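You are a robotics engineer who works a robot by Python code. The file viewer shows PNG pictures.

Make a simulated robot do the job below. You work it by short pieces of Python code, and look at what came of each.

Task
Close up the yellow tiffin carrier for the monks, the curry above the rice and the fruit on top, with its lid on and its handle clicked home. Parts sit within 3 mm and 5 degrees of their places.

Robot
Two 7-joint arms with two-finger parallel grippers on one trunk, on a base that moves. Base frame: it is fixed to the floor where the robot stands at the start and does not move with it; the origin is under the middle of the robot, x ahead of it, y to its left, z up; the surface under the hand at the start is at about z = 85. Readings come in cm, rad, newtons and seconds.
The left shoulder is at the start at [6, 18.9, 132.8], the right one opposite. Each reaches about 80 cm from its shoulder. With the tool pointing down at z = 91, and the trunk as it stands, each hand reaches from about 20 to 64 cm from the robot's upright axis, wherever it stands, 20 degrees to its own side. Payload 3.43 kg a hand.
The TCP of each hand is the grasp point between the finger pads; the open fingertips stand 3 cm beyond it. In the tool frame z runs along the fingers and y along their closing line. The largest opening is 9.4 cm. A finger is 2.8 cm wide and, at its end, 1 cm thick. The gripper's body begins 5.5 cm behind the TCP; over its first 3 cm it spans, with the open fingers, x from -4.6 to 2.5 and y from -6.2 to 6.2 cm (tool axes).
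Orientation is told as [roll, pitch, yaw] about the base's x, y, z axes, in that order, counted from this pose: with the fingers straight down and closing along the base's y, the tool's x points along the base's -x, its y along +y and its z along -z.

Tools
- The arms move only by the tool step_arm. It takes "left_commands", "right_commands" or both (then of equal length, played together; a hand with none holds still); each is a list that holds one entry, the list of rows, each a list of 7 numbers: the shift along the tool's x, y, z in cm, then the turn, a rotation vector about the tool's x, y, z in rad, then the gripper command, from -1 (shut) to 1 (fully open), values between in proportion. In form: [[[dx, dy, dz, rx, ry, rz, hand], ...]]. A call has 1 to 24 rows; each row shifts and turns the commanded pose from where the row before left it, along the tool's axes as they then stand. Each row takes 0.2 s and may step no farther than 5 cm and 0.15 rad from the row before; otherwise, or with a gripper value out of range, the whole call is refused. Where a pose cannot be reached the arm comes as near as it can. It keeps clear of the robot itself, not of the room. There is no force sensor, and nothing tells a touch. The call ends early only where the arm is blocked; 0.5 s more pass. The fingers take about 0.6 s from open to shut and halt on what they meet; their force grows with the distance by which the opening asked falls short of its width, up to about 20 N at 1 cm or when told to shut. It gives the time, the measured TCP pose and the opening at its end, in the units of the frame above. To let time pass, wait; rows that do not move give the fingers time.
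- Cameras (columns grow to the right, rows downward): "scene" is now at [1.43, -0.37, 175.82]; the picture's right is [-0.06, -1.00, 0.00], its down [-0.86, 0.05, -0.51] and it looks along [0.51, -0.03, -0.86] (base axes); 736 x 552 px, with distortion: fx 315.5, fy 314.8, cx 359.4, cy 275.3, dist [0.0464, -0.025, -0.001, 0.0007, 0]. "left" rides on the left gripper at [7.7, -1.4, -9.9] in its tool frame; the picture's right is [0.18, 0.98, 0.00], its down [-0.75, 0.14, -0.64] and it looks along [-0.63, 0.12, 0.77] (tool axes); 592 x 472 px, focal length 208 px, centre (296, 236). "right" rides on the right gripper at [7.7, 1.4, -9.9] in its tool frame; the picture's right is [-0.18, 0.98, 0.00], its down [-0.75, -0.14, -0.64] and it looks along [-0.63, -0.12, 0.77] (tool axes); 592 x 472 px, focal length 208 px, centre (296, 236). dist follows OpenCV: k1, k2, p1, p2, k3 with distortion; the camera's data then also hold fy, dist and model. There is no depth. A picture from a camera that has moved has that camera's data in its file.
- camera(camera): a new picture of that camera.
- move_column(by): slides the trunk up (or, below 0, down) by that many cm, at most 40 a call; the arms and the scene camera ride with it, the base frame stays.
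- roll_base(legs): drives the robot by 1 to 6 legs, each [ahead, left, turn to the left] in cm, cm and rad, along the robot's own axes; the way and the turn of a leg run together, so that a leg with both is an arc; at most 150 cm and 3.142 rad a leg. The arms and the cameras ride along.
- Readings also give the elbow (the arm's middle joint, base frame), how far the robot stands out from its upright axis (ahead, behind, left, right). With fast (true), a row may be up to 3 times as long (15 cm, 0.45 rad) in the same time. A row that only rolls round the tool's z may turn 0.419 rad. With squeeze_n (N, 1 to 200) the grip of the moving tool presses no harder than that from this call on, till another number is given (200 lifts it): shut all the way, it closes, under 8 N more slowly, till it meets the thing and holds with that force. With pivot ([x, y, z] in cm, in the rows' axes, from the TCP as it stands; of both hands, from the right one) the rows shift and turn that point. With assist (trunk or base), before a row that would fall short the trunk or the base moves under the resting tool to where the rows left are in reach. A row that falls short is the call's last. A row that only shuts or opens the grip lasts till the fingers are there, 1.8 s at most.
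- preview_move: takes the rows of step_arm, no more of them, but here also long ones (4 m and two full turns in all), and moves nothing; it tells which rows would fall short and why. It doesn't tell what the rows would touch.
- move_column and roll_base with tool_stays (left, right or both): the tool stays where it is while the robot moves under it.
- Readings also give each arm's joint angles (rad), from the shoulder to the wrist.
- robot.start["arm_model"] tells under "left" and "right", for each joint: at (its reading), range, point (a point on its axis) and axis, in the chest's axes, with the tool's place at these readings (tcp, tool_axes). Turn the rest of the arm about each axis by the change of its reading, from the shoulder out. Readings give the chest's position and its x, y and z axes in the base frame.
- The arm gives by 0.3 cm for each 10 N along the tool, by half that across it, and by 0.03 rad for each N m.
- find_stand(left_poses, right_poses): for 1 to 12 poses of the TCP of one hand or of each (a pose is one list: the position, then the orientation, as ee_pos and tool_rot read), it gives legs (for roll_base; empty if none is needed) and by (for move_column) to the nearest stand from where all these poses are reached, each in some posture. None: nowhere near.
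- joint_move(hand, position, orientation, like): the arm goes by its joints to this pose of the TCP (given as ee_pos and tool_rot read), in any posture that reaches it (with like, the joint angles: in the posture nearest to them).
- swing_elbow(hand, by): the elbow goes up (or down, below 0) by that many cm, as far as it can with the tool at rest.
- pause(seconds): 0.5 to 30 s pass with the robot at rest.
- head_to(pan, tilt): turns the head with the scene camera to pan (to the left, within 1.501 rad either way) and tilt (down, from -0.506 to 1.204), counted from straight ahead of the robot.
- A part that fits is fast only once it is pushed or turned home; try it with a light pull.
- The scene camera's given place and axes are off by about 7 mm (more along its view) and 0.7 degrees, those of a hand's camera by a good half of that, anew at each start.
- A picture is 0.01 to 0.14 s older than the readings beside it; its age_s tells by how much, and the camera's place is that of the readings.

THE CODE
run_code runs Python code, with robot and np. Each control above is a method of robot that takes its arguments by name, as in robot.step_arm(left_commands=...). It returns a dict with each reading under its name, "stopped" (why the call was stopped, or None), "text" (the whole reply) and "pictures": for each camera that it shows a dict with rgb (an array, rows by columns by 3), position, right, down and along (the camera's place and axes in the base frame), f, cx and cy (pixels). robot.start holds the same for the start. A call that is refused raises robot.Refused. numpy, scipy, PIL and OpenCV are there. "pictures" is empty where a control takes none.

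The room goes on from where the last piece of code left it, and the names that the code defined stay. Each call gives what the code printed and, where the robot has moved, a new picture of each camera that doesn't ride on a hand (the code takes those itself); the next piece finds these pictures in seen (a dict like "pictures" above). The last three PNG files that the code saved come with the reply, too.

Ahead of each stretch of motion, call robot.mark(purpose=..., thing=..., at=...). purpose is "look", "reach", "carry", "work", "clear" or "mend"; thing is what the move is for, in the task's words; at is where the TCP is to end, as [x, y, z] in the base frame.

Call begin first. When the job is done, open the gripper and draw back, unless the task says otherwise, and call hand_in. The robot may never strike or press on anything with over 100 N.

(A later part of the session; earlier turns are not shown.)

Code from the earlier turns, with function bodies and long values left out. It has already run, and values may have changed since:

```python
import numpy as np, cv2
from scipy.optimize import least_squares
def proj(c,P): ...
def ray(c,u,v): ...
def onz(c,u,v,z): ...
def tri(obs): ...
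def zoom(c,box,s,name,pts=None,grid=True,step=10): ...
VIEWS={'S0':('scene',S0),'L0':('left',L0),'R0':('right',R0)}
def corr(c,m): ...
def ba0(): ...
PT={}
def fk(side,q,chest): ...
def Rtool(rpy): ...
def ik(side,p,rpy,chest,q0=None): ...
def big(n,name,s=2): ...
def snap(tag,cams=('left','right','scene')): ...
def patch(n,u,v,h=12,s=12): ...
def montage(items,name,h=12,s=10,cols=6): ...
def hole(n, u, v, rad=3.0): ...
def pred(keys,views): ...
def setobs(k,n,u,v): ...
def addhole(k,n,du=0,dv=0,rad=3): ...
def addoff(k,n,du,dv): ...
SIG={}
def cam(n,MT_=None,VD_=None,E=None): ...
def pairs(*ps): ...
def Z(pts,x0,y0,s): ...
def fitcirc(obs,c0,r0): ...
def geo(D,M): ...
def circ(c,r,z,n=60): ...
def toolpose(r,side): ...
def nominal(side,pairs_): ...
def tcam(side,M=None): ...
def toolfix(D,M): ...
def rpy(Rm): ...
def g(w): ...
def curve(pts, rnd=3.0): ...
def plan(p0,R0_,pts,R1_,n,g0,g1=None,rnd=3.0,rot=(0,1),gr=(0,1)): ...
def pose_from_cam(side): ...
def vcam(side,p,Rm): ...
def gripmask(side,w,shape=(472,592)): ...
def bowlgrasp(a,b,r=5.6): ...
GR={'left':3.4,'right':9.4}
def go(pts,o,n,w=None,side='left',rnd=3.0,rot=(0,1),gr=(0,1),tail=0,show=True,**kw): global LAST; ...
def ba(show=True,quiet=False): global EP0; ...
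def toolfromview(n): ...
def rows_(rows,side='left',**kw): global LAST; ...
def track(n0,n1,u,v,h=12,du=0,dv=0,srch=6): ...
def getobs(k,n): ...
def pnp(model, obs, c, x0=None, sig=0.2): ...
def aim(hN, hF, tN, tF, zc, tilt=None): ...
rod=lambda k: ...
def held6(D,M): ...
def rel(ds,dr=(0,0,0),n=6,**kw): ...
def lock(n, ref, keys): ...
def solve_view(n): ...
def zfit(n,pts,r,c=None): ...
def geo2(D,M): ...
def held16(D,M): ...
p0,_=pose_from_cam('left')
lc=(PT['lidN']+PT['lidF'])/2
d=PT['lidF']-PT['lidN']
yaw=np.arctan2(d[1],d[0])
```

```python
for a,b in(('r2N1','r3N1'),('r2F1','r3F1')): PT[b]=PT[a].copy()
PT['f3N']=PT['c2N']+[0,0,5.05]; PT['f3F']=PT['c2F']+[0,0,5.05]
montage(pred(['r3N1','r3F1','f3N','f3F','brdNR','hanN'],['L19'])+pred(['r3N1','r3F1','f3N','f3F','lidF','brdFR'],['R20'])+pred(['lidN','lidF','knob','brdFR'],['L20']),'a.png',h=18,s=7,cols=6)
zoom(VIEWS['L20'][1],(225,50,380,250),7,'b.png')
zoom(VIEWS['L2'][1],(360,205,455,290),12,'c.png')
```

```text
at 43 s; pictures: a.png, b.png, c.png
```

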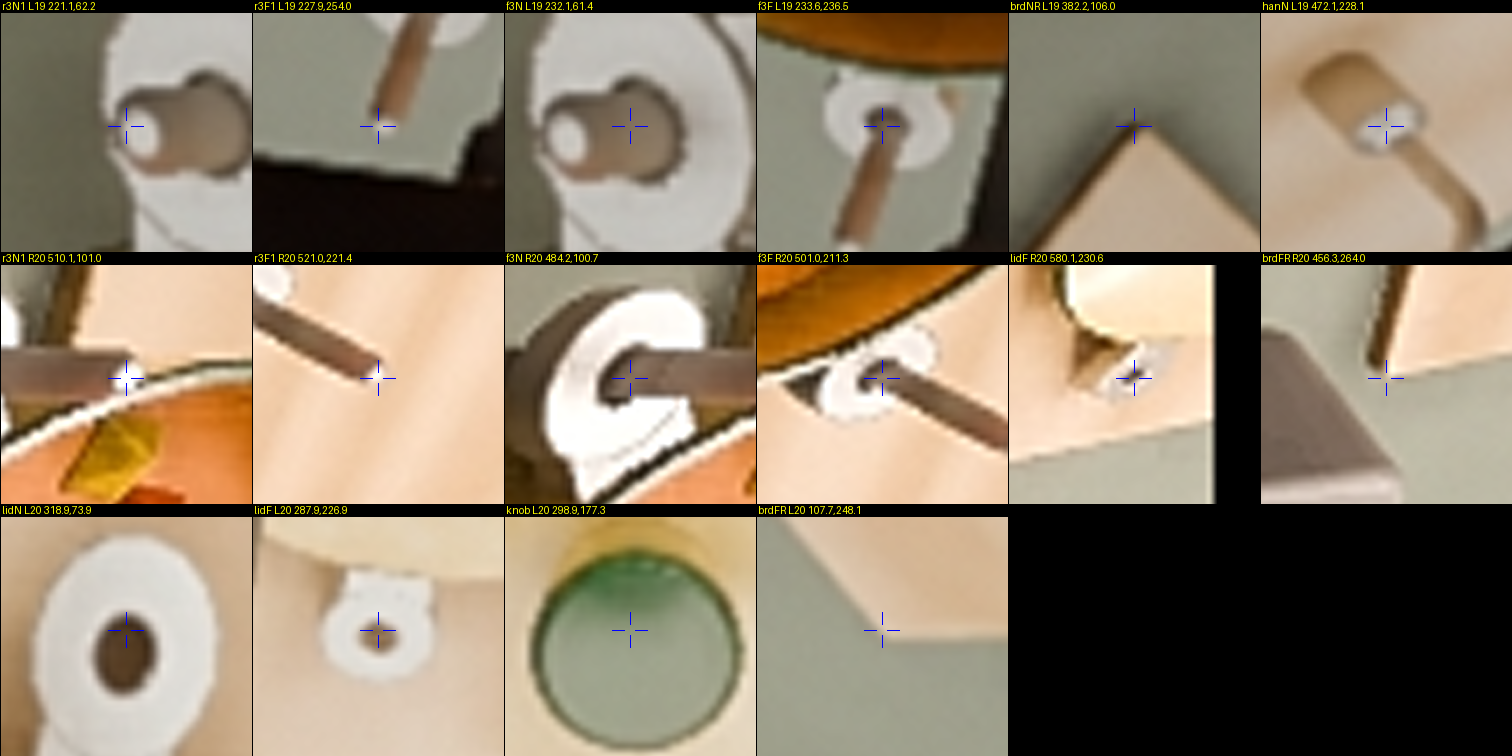

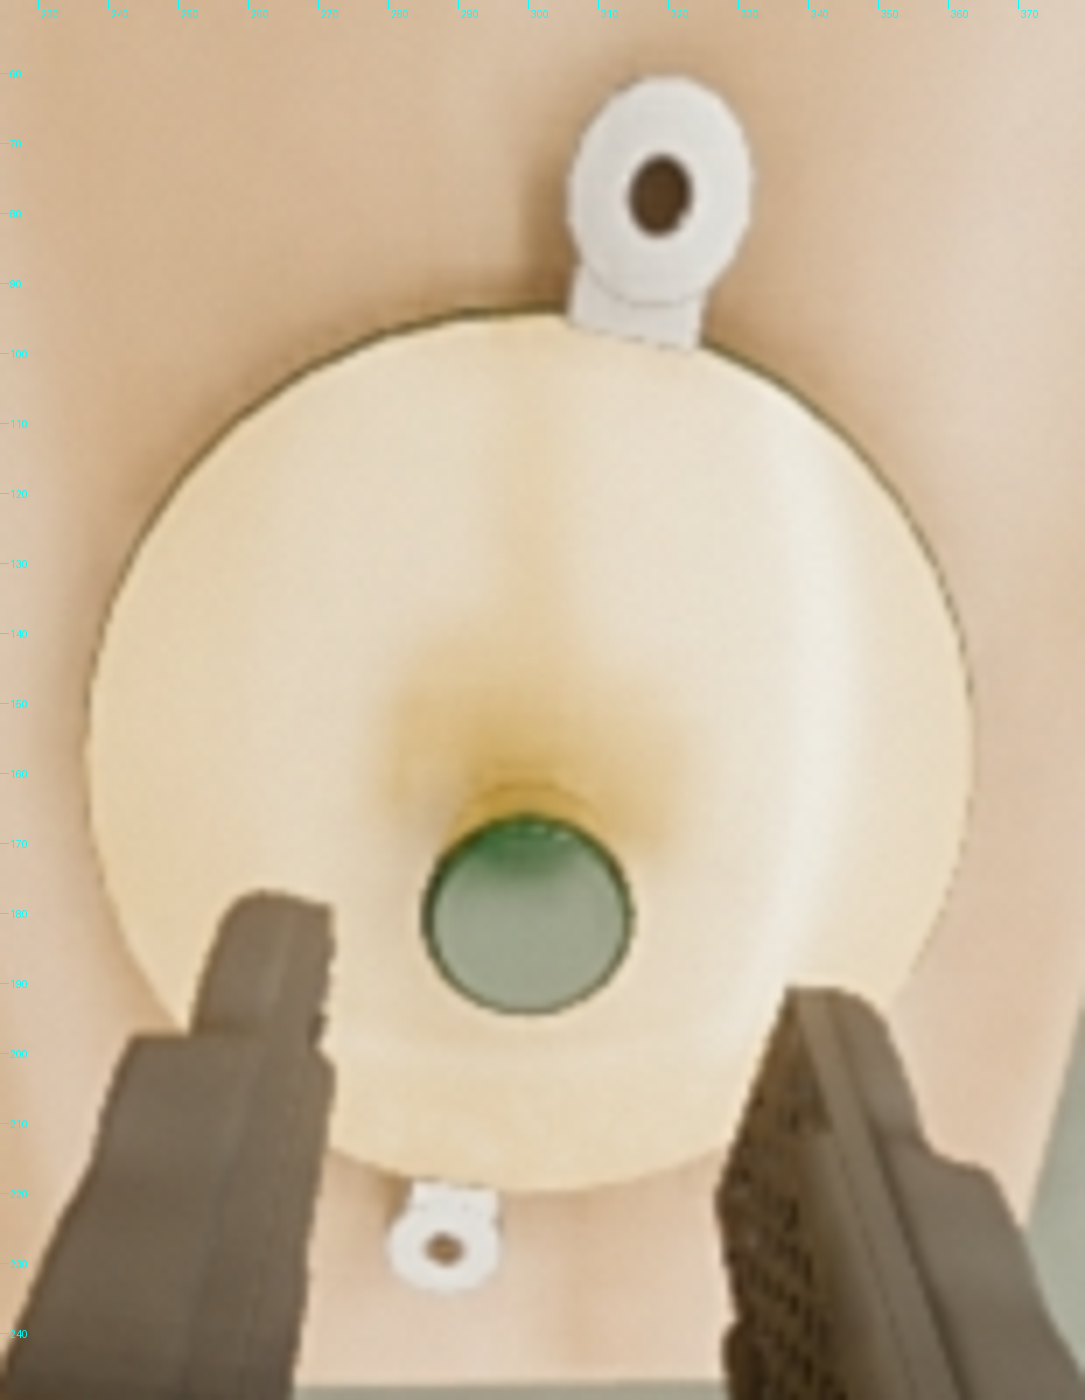

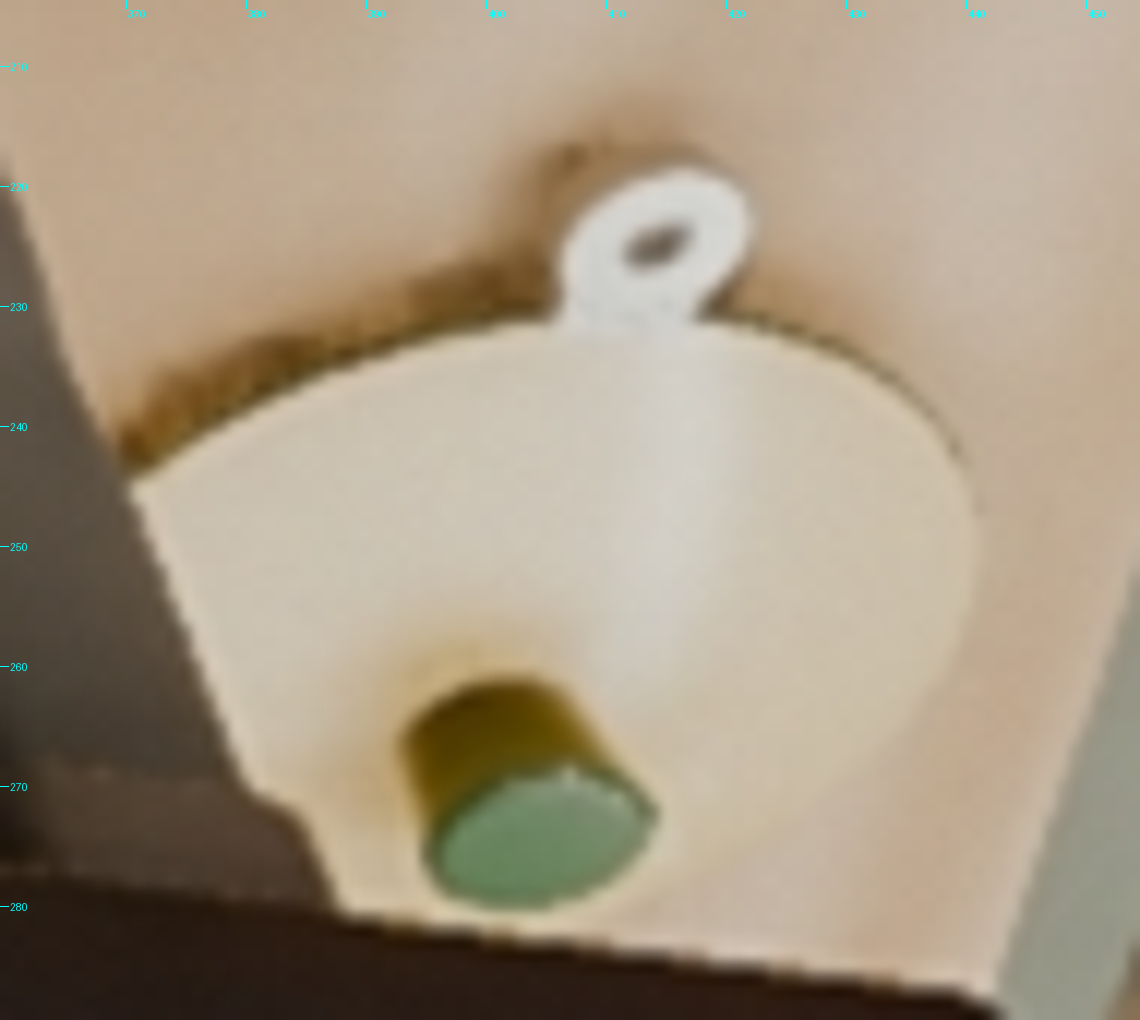

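```python
for k,n,du,dv in [('r3N1','L19',2.2,1.3),('r3F1','L19',1.1,.3),('f3N','L19',1.5,.6),('f3F','L19',.9,0),('brdNR','L19',.4,.3),('hanN','L19',.4,-.1),
 ('r3N1','R20',0,0),('r3F1','R20',-.3,-.4),('f3N','R20',-.7,-.4),('f3F','R20',-.7,-.4),('lidF','R20',-.2,-.4),('brdFR','R20',.4,-.4),
 ('lidN','L20',-.1,3.5),('lidF','L20',.1,1),('knob','L20',1.0,2.9),('brdFR','L20',.3,1.3)]: addoff(k,n,du,dv)
def geo3(D,M):
    L=np.linalg.norm(D['curF']-D['curN']); o=[]
    for a,b in(('r3N1','r3F1'),('f3N','f3F')):
        d=D[b]-D[a]; o+=[d[2]/.03,(np.linalg.norm(d[:2])-L)/.03]
    o+=[(D['r3N1'][2]-D['rodN1'][2])/.03]
    return np.array(o)
EXTRA=[geo,toolfix,held6,geo2,held16,geo3]
ba(['r3N1','r3F1','f3N','f3F','lidN','lidF','knob'])
pairs(('r3N1','r3F1'),('f3N','f3F'),('lidN','lidF'))
p,Rm=toolfromview('L20'); print(p,rpy(Rm)*1000,{k:Rm.T@(PT[k]-p) for k in('lidN','lidF','knob')})
capL=Z([(528,813),(633,915),(530,1015),(422,915),(453,843),(603,842),(603,988),(455,988)],225,50,7)
cap2=Z([(560,762),(655,815),(610,880),(510,910),(428,855),(470,790)],360,205,12)
x,e=fitcirc([('L20',capL),('L2',cap2)],PT['knob'],1.2); print('cap',x,e)
stem=[('L20',Z([(525,783),(470,803),(580,803)],225,50,7)),('L2',Z([(402,740),(440,697),(510,677),(565,695)],360,205,12))]
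s=least_squares(lambda y:[np.linalg.norm((onz(cam(n),u,v,y[0])-x[:3])[:2])-y[1] for n,pts in stem for u,v in pts],[87.5,1]); print('stem base z,r',s.x,s.fun)
edge=[('L20',Z([(520,312),(300,380),(140,560),(88,770),(140,990),(400,1175),(700,1160),(950,870),(970,700),(850,450)],225,50,7)),('L2',Z([(140,485),(330,375),(540,322),(780,328),(930,410),(978,550),(900,720)],360,205,12))]
print('lid edge',fitcirc(edge,PT['knob']-[0,0,2.5],5.7))
```

```text
left [-0.34  0.06 -0.22] [-0.5  -0.18 -0.07] sd [0.02 0.04 0.09] [0.08 0.06 0.06]
right [ 0.21 -0.47 -0.4 ] [ 0.21 -0.    0.09] sd [0.02 0.04 0.09] [0.07 0.05 0.05]
cost 90.7 dof 362
lidF [71.72 27.1  86.91] [0.07 0.06 0.1 ] S0(0.1,-0.1) L0(0.0,0.1) R0(0.1,0.1) L1(-0.0,-0.0) R1(-0.1,-0.1) R2(-0.1,-0.1) R6(0.0,-0.1) R7(0.0,-0.0) R8(0.0,0.0) R11(0.1,0.3) L12(0.1,-0.1) R10(0.0,-0.1) R16(-0.0,0.0) R20(-0.0,0.1) L20(0.0,0.2)
lidN [57.89 26.91 86.92] [0.06 0.05 0.1 ] L0(0.0,-0.0) R0(-0.1,-0.1) L1(0.0,-0.1) R1(-0.0,0.1) S1(0.1,-0.1) L2(-0.2,-0.1) L3(-0.0,-0.1) L12(-0.0,0.3) L20(0.1,-0.1)
knob [64.67 26.95 89.28] [0.07 0.05 0.11] S0(-0.7,0.2) L0(0.2,0.3) R0(-0.1,0.3) L1(0.1,0.0) R1(-0.1,-0.1) S1(-0.1,-0.1) L2(-0.0,-0.1) L20(-0.2,-0.1)
r3N1 [ 47.39 -17.9  102.48] [0.05 0.05 0.1 ] L19(-0.1,0.1) R20(-0.0,-0.2)
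r3F1 [ 58.66  -9.9  102.47] [0.06 0.06 0.1 ] L19(-0.0,-0.0) R20(0.0,0.0)
f3N [ 47.42 -17.97  99.97] [0.05 0.05 0.1 ] L19(0.1,-0.0) R20(0.0,0.1)
f3F [58.7  -9.97 99.97] [0.06 0.06 0.1 ] L19(-0.1,-0.0) R20(0.1,-0.0)
r3N1 [ 53.02 -13.9  102.47] 13.82 35.4 -0.0
f3N [ 53.06 -13.97  99.97] 13.82 35.3 -0.0
lidN [64.81 27.   86.92] 13.84 0.8 -0.01
[64.91 27.14 95.26] [-6.75  1.49 14.07] {'lidN': array([ 7.01, -0.08,  8.34]), 'lidF': array([-6.83, -0.08,  8.33]), 'knob': array([ 0.23, -0.14,  5.98])}
cap [64.77 26.99 89.21  1.29] 0.03956999191642399
stem base z,r [87.65  1.03] [ 0.02  0.05 -0.01 -0.02  0.01 -0.   -0.04]
lid edge (array([64.83, 27.  , 86.72,  5.79]), np.float64(0.061718191095519924))
at 43 s; pictures: none, as the robot has not moved
```

```python
p,Rm=toolfromview('L20'); dlt=np.array([64.79,27.0,90.87])-p
rel([[dlt[0],dlt[1],-1.5],dlt],(.007,0,0),n=6,w=3.6,rnd=1,rot=(0,.5))
snap(21,('left',))
p,Rm=pose_from_cam('left'); 
uvN=track('L20','L21',318.8,77.4,h=8,du=proj(cam('L21'),PT['lidN'])[0][0]-318.8,dv=proj(cam('L21'),PT['lidN'])[0][1]-77.4,srch=8)
print('predicted',proj(cam('L21'),PT['lidN']),'seen',uvN)
zoom(VIEWS['L21'][1],(205,40,400,280),5,'a.png',proj(cam('L21'),[PT['lidN'],PT['lidF'],PT['knob']]))
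```

```text
stopped None t 45.6 read [64.73, 26.8, 90.87] [-0.001, 0.004, 0.014] w 3.56 | cam [64.6  26.84 90.97] [ 1.7  6.  16.3] err [-0.32 -0.19  0.09]
predicted [[327.72  90.71]] seen (np.float64(326.71848793402955), np.float64(90.16971349826579), 0.8438426852226257)
at 46 s; pictures: scene, a.png
```

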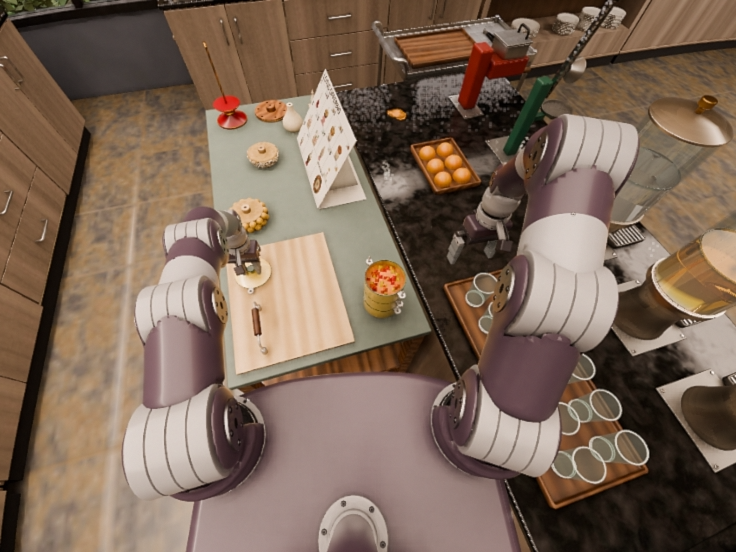

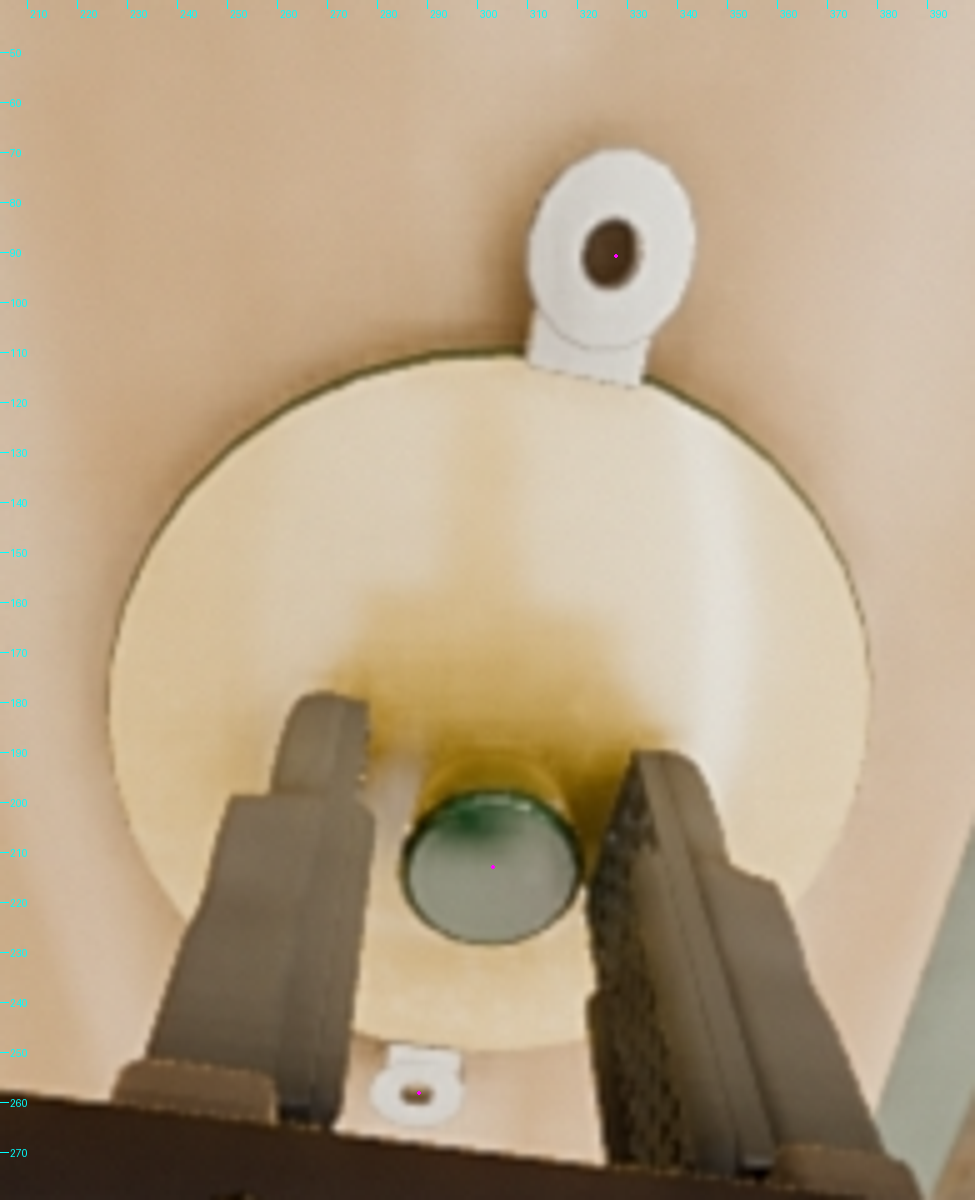

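```python
rows_([[-.14,.11,0,0,0,0,g(3.0)],[0,0,0,0,0,0,g(2.2)],[0,0,0,0,0,0,-1],[0,0,0,0,0,0,-1]]); GR['left']=0
robot.mark(purpose="carry",thing="lid",at=[53.0,-13.9,105.0])
rows_([[0,0,-d,0,0,0,-1] for d in (.3,.8,1.2,1.1,.6)])
snap(22)
zoom(VIEWS['L22'][1],(205,40,400,280),5,'a.png')
```

```text
stopped None t 46.9 read [64.76, 26.92, 90.86] [0.002, 0.006, 0.012] w 2.48 | cam [64.72 26.95 91.02] [ 0.66  8.52 13.81]
stopped None t 48.2 read [64.77, 26.95, 94.86] [0.002, 0.006, 0.012] w 2.48 | cam [64.78 27.01 94.82] [ 1.22  7.74 13.91]
at 48 s; pictures: scene, a.png
```

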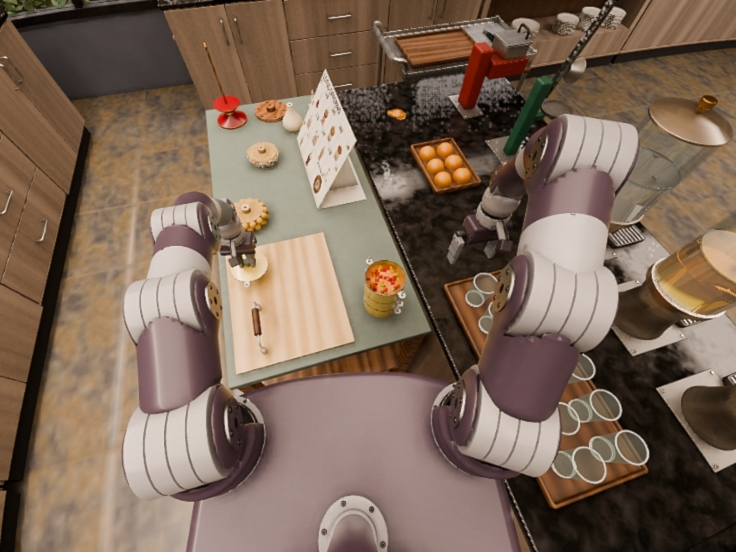

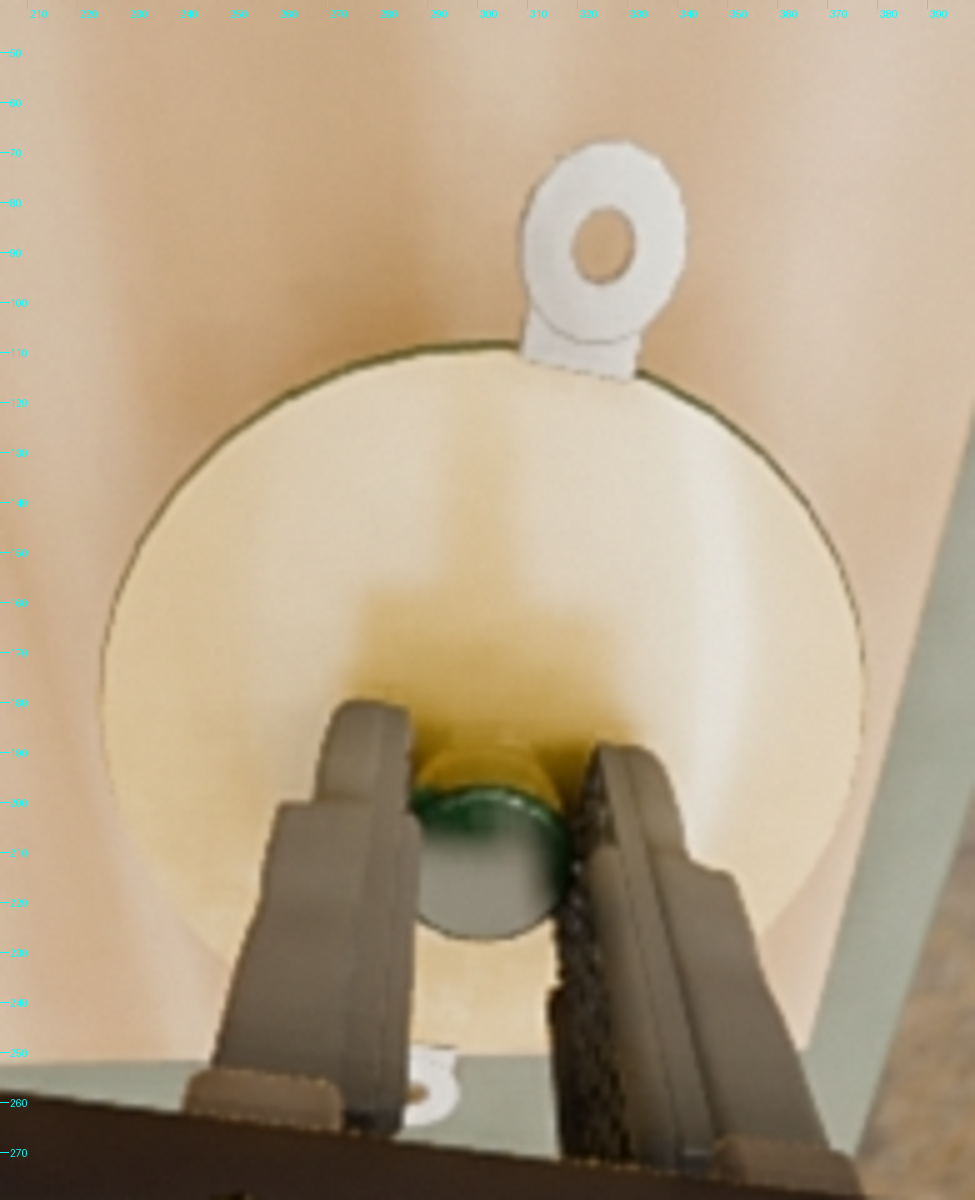

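```python
tc=tcam('left')
ML={'N':np.array([6.92,0,3.97]),'F':np.array([-6.92,0,3.97]),'cap':np.array([0,0,1.66])}
HL,xx,e=pnp(ML,{'N':(325.2,88.5),'F':(286.8,258.3),'cap':(301.2,211.3)},tc,sig=.4); print(HL,np.degrees(xx[3:]),e)
onzt=lambda uv,z:tc['position']+ray(tc,*uv)*(z-tc['position'][2])/ray(tc,*uv)[2]
hN=onzt((325.2,88.5),4.0); hF=onzt((286.8,258.3),3.9); print(hN,hF,np.linalg.norm(hN-hF))
hN,hF=HL['N'],HL['F']
tp,yaw=aim(hN,hF,PT['r3N1'],PT['r3F1'],104.2); print(tp,yaw)
go([np.array([62,17,110.5]),np.array([tp[0],tp[1],110.5]),tp],[0,.005,yaw],20,rnd=10,rot=(.1,.85))
snap(23); zoom(VIEWS['R23'][1],(392,50,592,280),6,'b.png')
p,Rm=pose_from_cam('left'); PT['h23N']=p+Rm@hN; PT['h23F']=p+Rm@hF
zoom(VIEWS['L23'][1],(205,40,400,280),5,'a.png')
montage(pred(['r3N1','h23N','h23F','brdNR','brdNL','hanN'],['L23'])+pred(['f3N','r3N1','h23N','h23F','brdFR','c2N'],['R23']),'c.png',h=14,s=10,cols=4)
```

```text
{'N': array([6.73, 0.04, 4.41]), 'F': array([-7.1 , -0.01,  3.92]), 'cap': array([-0.1 , -0.02,  1.85])} [-0.83 -2.03  0.2 ] 0.011443864008725768
[ 6.76 -0.01  4.  ] [-7.08 -0.01  3.9 ] 13.840889750688262
[ 52.88 -14.02 108.36] 0.6210236942081835
stopped None t 53.0 read [52.84, -14.16, 108.34] [-0.003, 0.003, 0.618] w 2.48 | cam [ 52.83 -14.26 108.41] [ -2.5    5.33 619.84] err [-0.05 -0.25  0.04]
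at 53 s; pictures: scene, b.png, a.png, c.png
```

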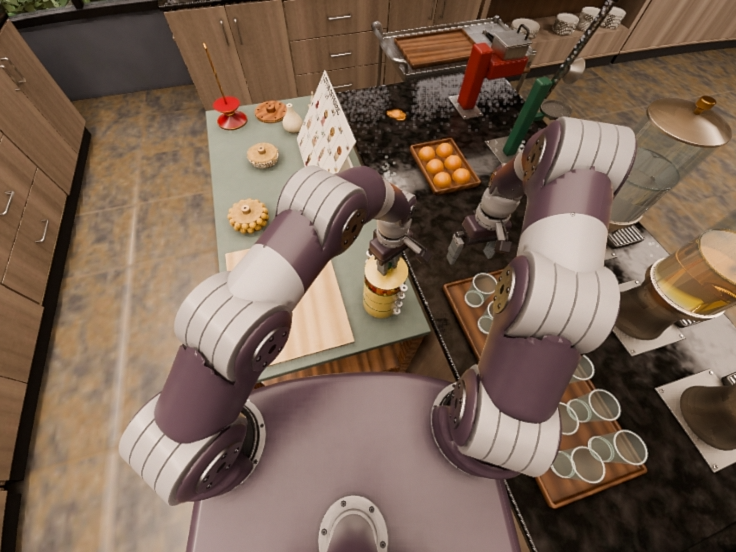

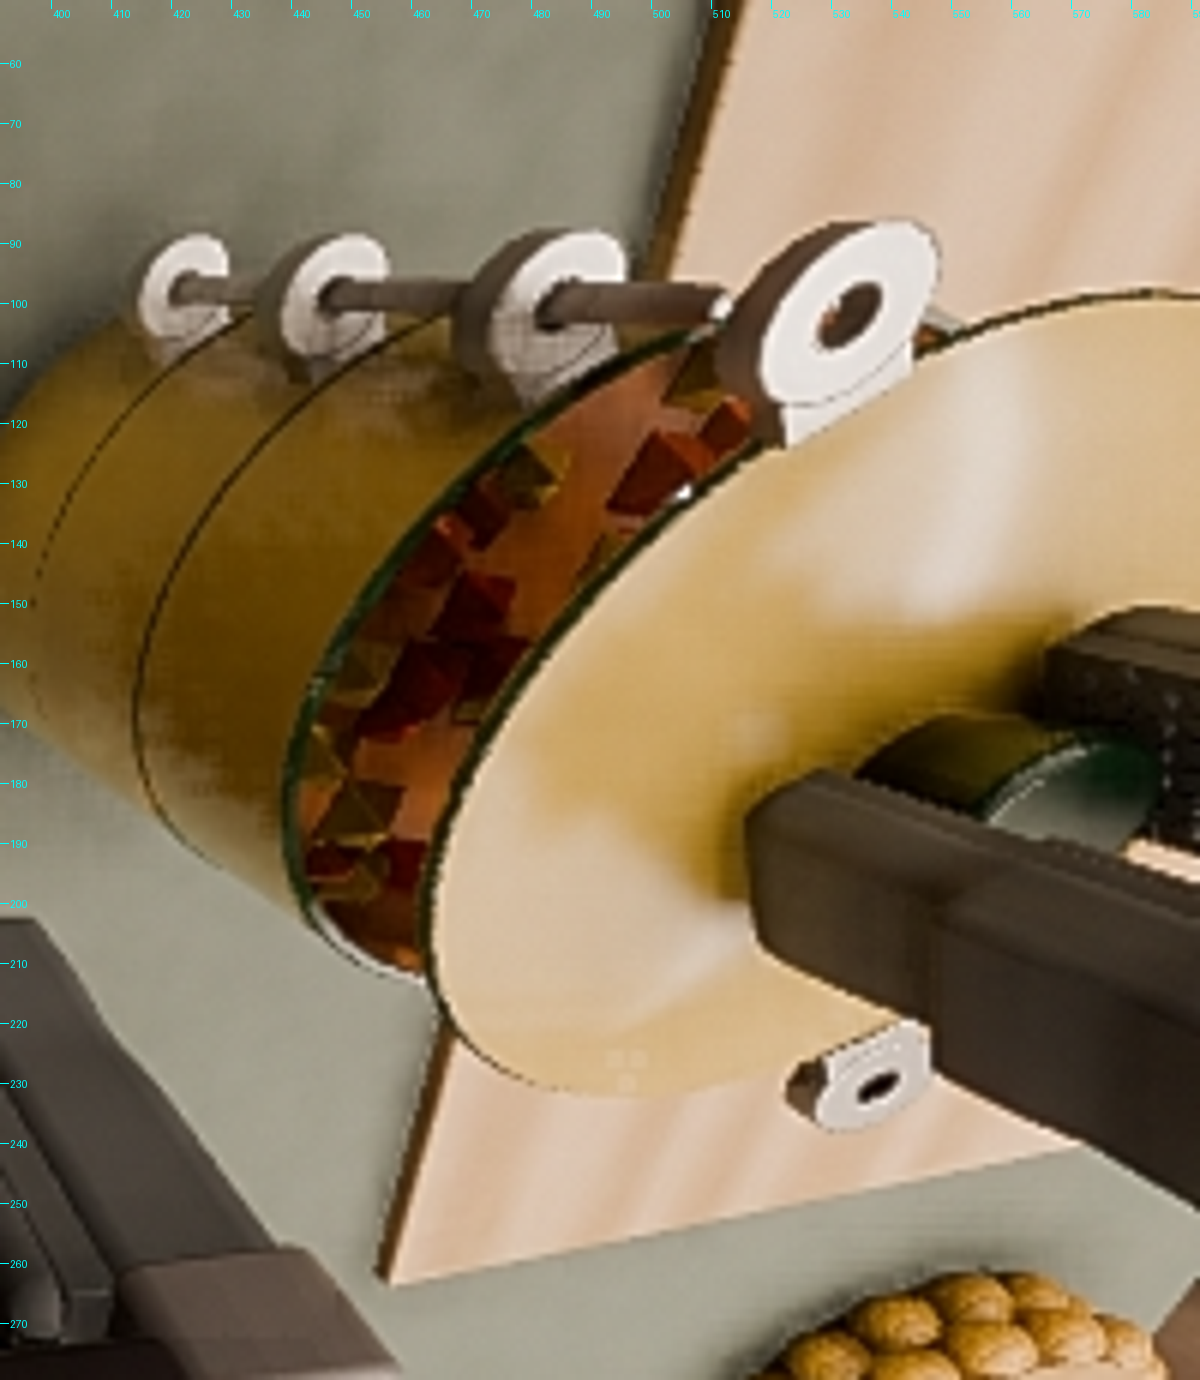

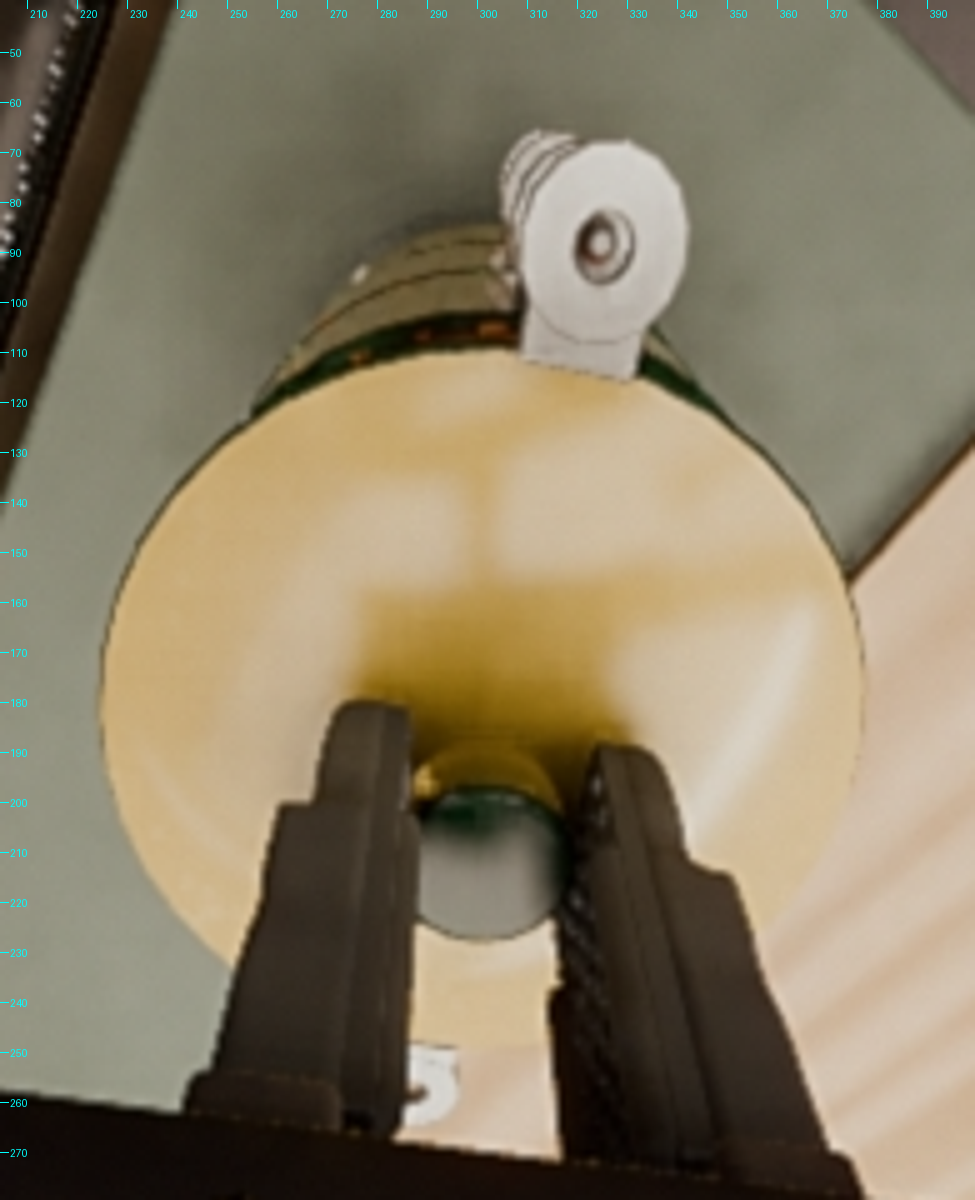

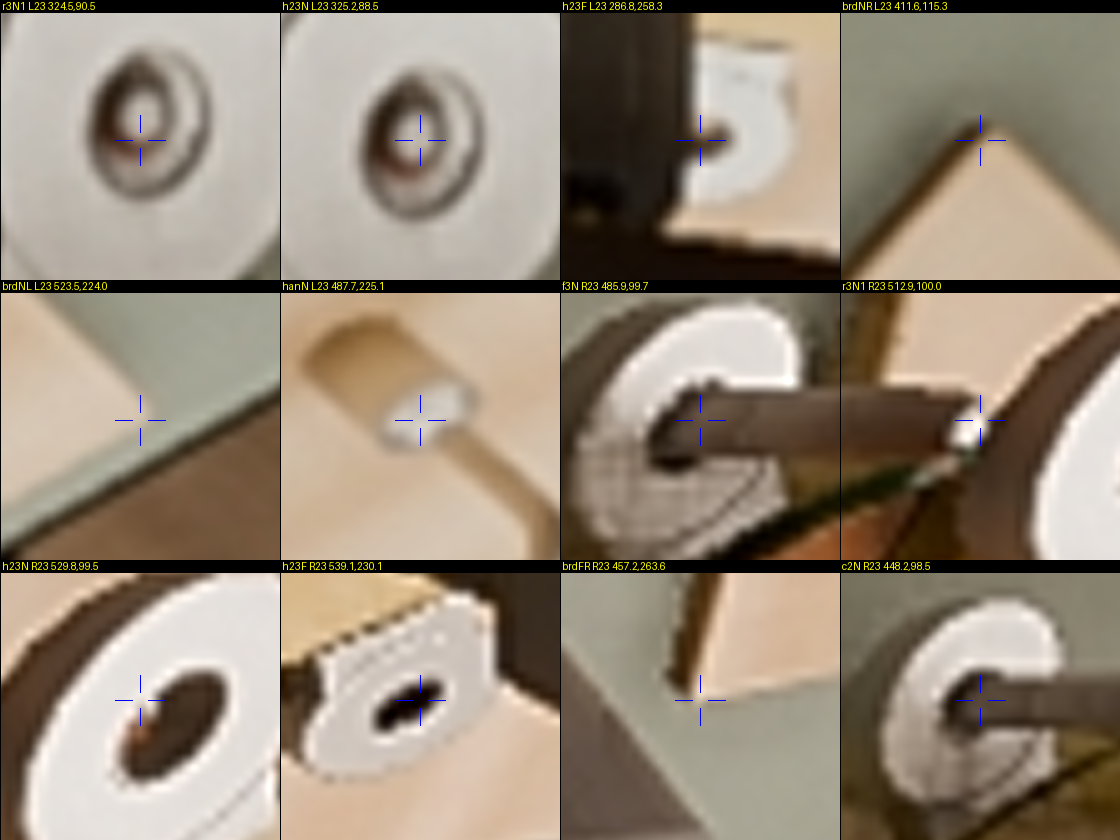

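```python
for k,n,du,dv in [('r3N1','L23',.1,-2.1),('h23N','L23',.15,.1),('h23F','L23',0,0),('brdNR','L23',1.0,-1.2),('brdNL','L23',1,-.5),('hanN','L23',.7,-.6),
 ('f3N','R23',-1.1,.7),('r3N1','R23',-1.3,.7),('h23N','R23',3.2,2.6),('h23F','R23',-1.2,.5),('brdFR','R23',-.4,-.3)]: addoff(k,n,du,dv)
SIG[('h23F','L23')]=.6
def held23(D,M): return [(np.linalg.norm(D['h23F']-D['h23N'])-np.linalg.norm(D['curF']-D['curN']))/.02]
EXTRA=[geo,toolfix,held6,geo2,held16,geo3,held23]
ba(['r3N1','r3F1','h23N','h23F'])
p,Rm=toolfromview('L23'); print(p,rpy(Rm)*1000)
for a,b in(('h23N','r3N1'),('h23F','r3F1')): print(a,'rod-ear base',PT[b]-PT[a],'ear in tool',Rm.T@(PT[a]-p))
```

```text
left [-0.34  0.06 -0.21] [-0.5  -0.18 -0.07] sd [0.02 0.04 0.09] [0.08 0.06 0.06]
right [ 0.21 -0.48 -0.4 ] [0.21 0.01 0.08] sd [0.02 0.04 0.09] [0.07 0.05 0.05]
cost 93.0 dof 379
r3N1 [ 47.39 -17.92 102.47] [0.05 0.04 0.1 ] L19(-0.1,0.1) R20(-0.0,-0.2) L23(0.1,-0.0) R23(-0.0,0.1)
r3F1 [ 58.66  -9.92 102.47] [0.06 0.05 0.1 ] L19(0.0,-0.0) R20(0.0,0.1)
h23N [ 47.41 -18.15 104.4 ] [0.05 0.05 0.11] L23(-0.1,0.1) R23(0.0,-0.1)
h23F [ 58.67 -10.13 104.43] [0.06 0.06 0.1 ] L23(0.1,-0.2) R23(0.0,0.0)
[ 52.92 -14.21 108.38] [ -2.77   4.6  619.33]
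h23N rod-ear base [-0.02  0.23 -1.92] ear in tool [ 6.75 -0.    4.02]
h23F rod-ear base [-0.01  0.22 -1.96] ear in tool [-7.07 -0.01  3.92]
at 53 s; pictures: none, as the robot has not moved
```

```python
rel([[-.02,.21,-.5],[-.02,.21,-3.2]],n=9,rnd=.3)
snap(24); zoom(VIEWS['L24'][1],(205,40,400,280),5,'a.png'); zoom(VIEWS['R24'][1],(392,50,592,280),6,'b.png')
```

```text
stopped None t 55.2 read [52.85, -14.05, 105.08] [-0.003, 0.003, 0.618] w 2.48 | cam [ 52.78 -14.02 105.06] [ -3.77   4.27 618.5 ] err [-0.04  0.03 -0.14]
at 55 s; pictures: scene, a.png, b.png
```

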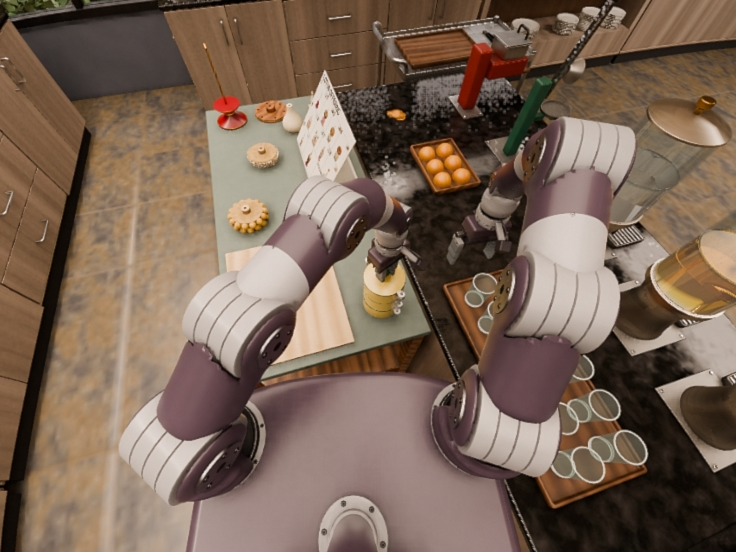

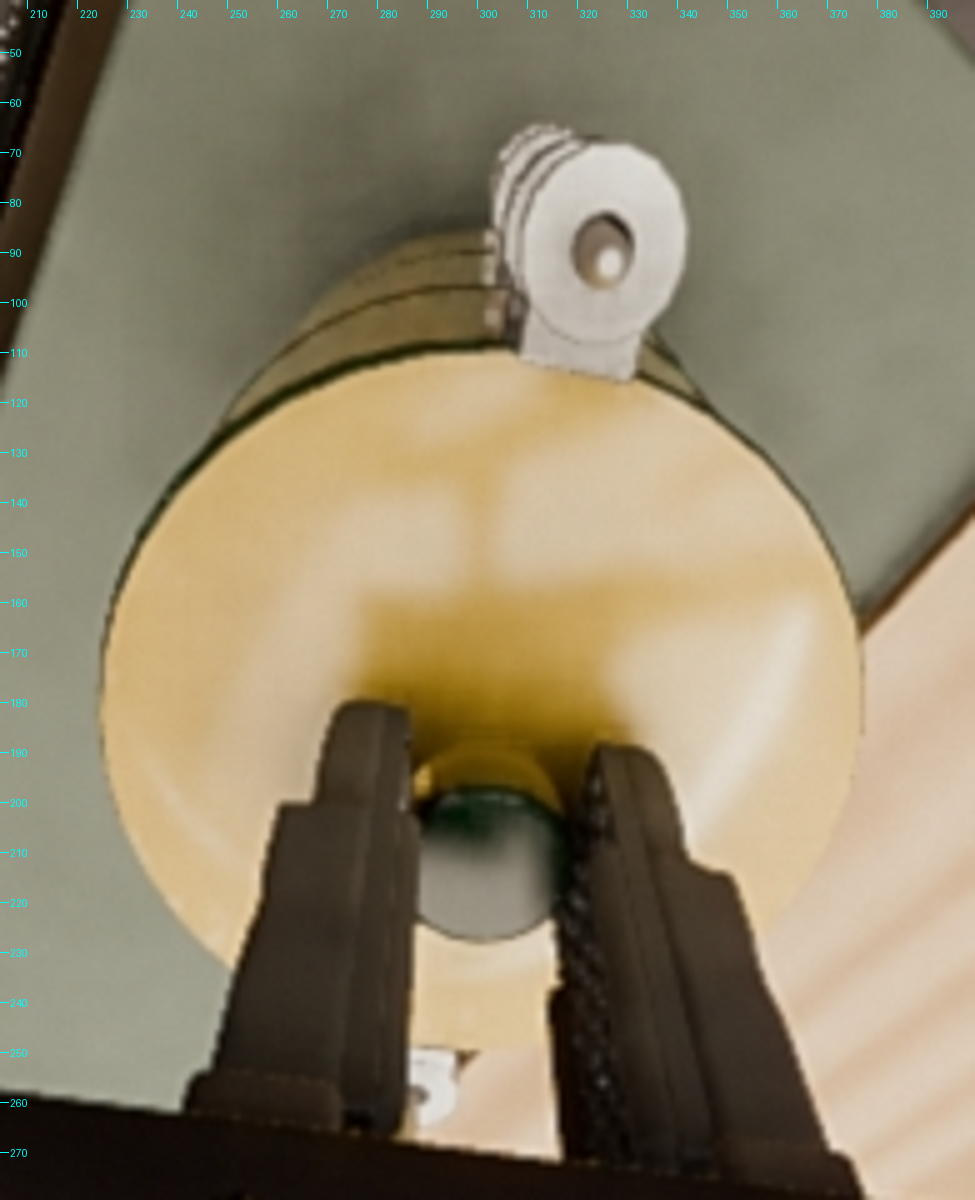

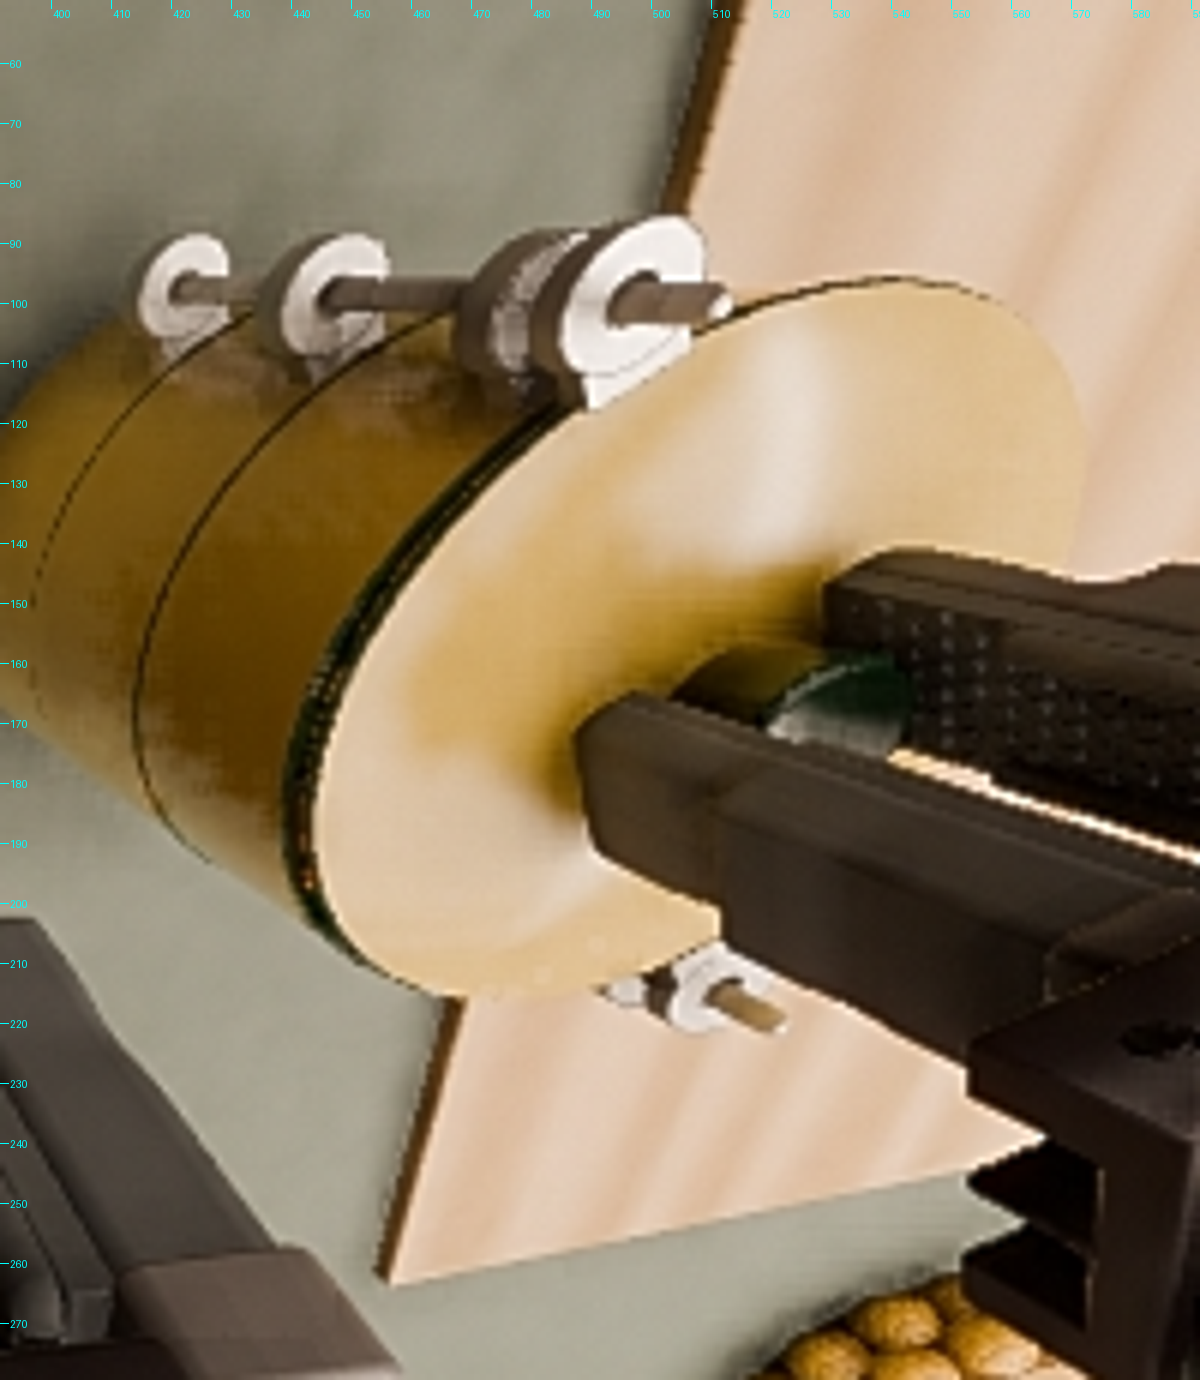

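```python
p0,_=pose_from_cam('left')
robot.mark(purpose="work",thing="lid",at=[float(p0[0]),float(p0[1]),float(p0[2]-.5)])
rel([[.04,.02,-.65]],n=4)
snap(25); zoom(VIEWS['L25'][1],(205,40,400,280),5,'a.png'); zoom(VIEWS['R25'][1],(392,50,592,280),6,'b.png')
for uv in ((490,100),(507,215),(444,185),(540,97),(482,172),(530,148),(421,97)): print('R',uv,np.round(np.array(track('R24','R25',*uv,h=6,srch=7))-[*uv,0],2))
c=cam('R23'); print(proj(c,[[47.4,-17.9,100],[58.7,-9.9,100],[53,-16,102]])-proj(c,[[47.4,-17.9,101],[58.7,-9.9,101],[53,-16,103]]))
```

```text
stopped None t 56.2 read [52.84, -14.05, 104.92] [-0.003, 0.003, 0.618] w 2.48 | cam [ 52.76 -14.   104.98] [ -2.57   3.41 619.69] err [-0.06  0.    0.57]
R (490, 100) [-1.75  1.5   0.99]
R (507, 215) [-2.32 -0.21  0.97]
R (444, 185) [-1.31 -1.04  0.99]
R (540, 97) [-5.84  1.73  0.88]
R (482, 172) [-2.17  1.    0.99]
R (530, 148) [-2.67  1.07  0.99]
R (421, 97) [-0.39  0.78  0.97]
[[-9.62 -0.33]
 [-7.49 -3.99]
 [-9.08 -3.31]]
at 56 s; pictures: scene, a.png, b.png
```

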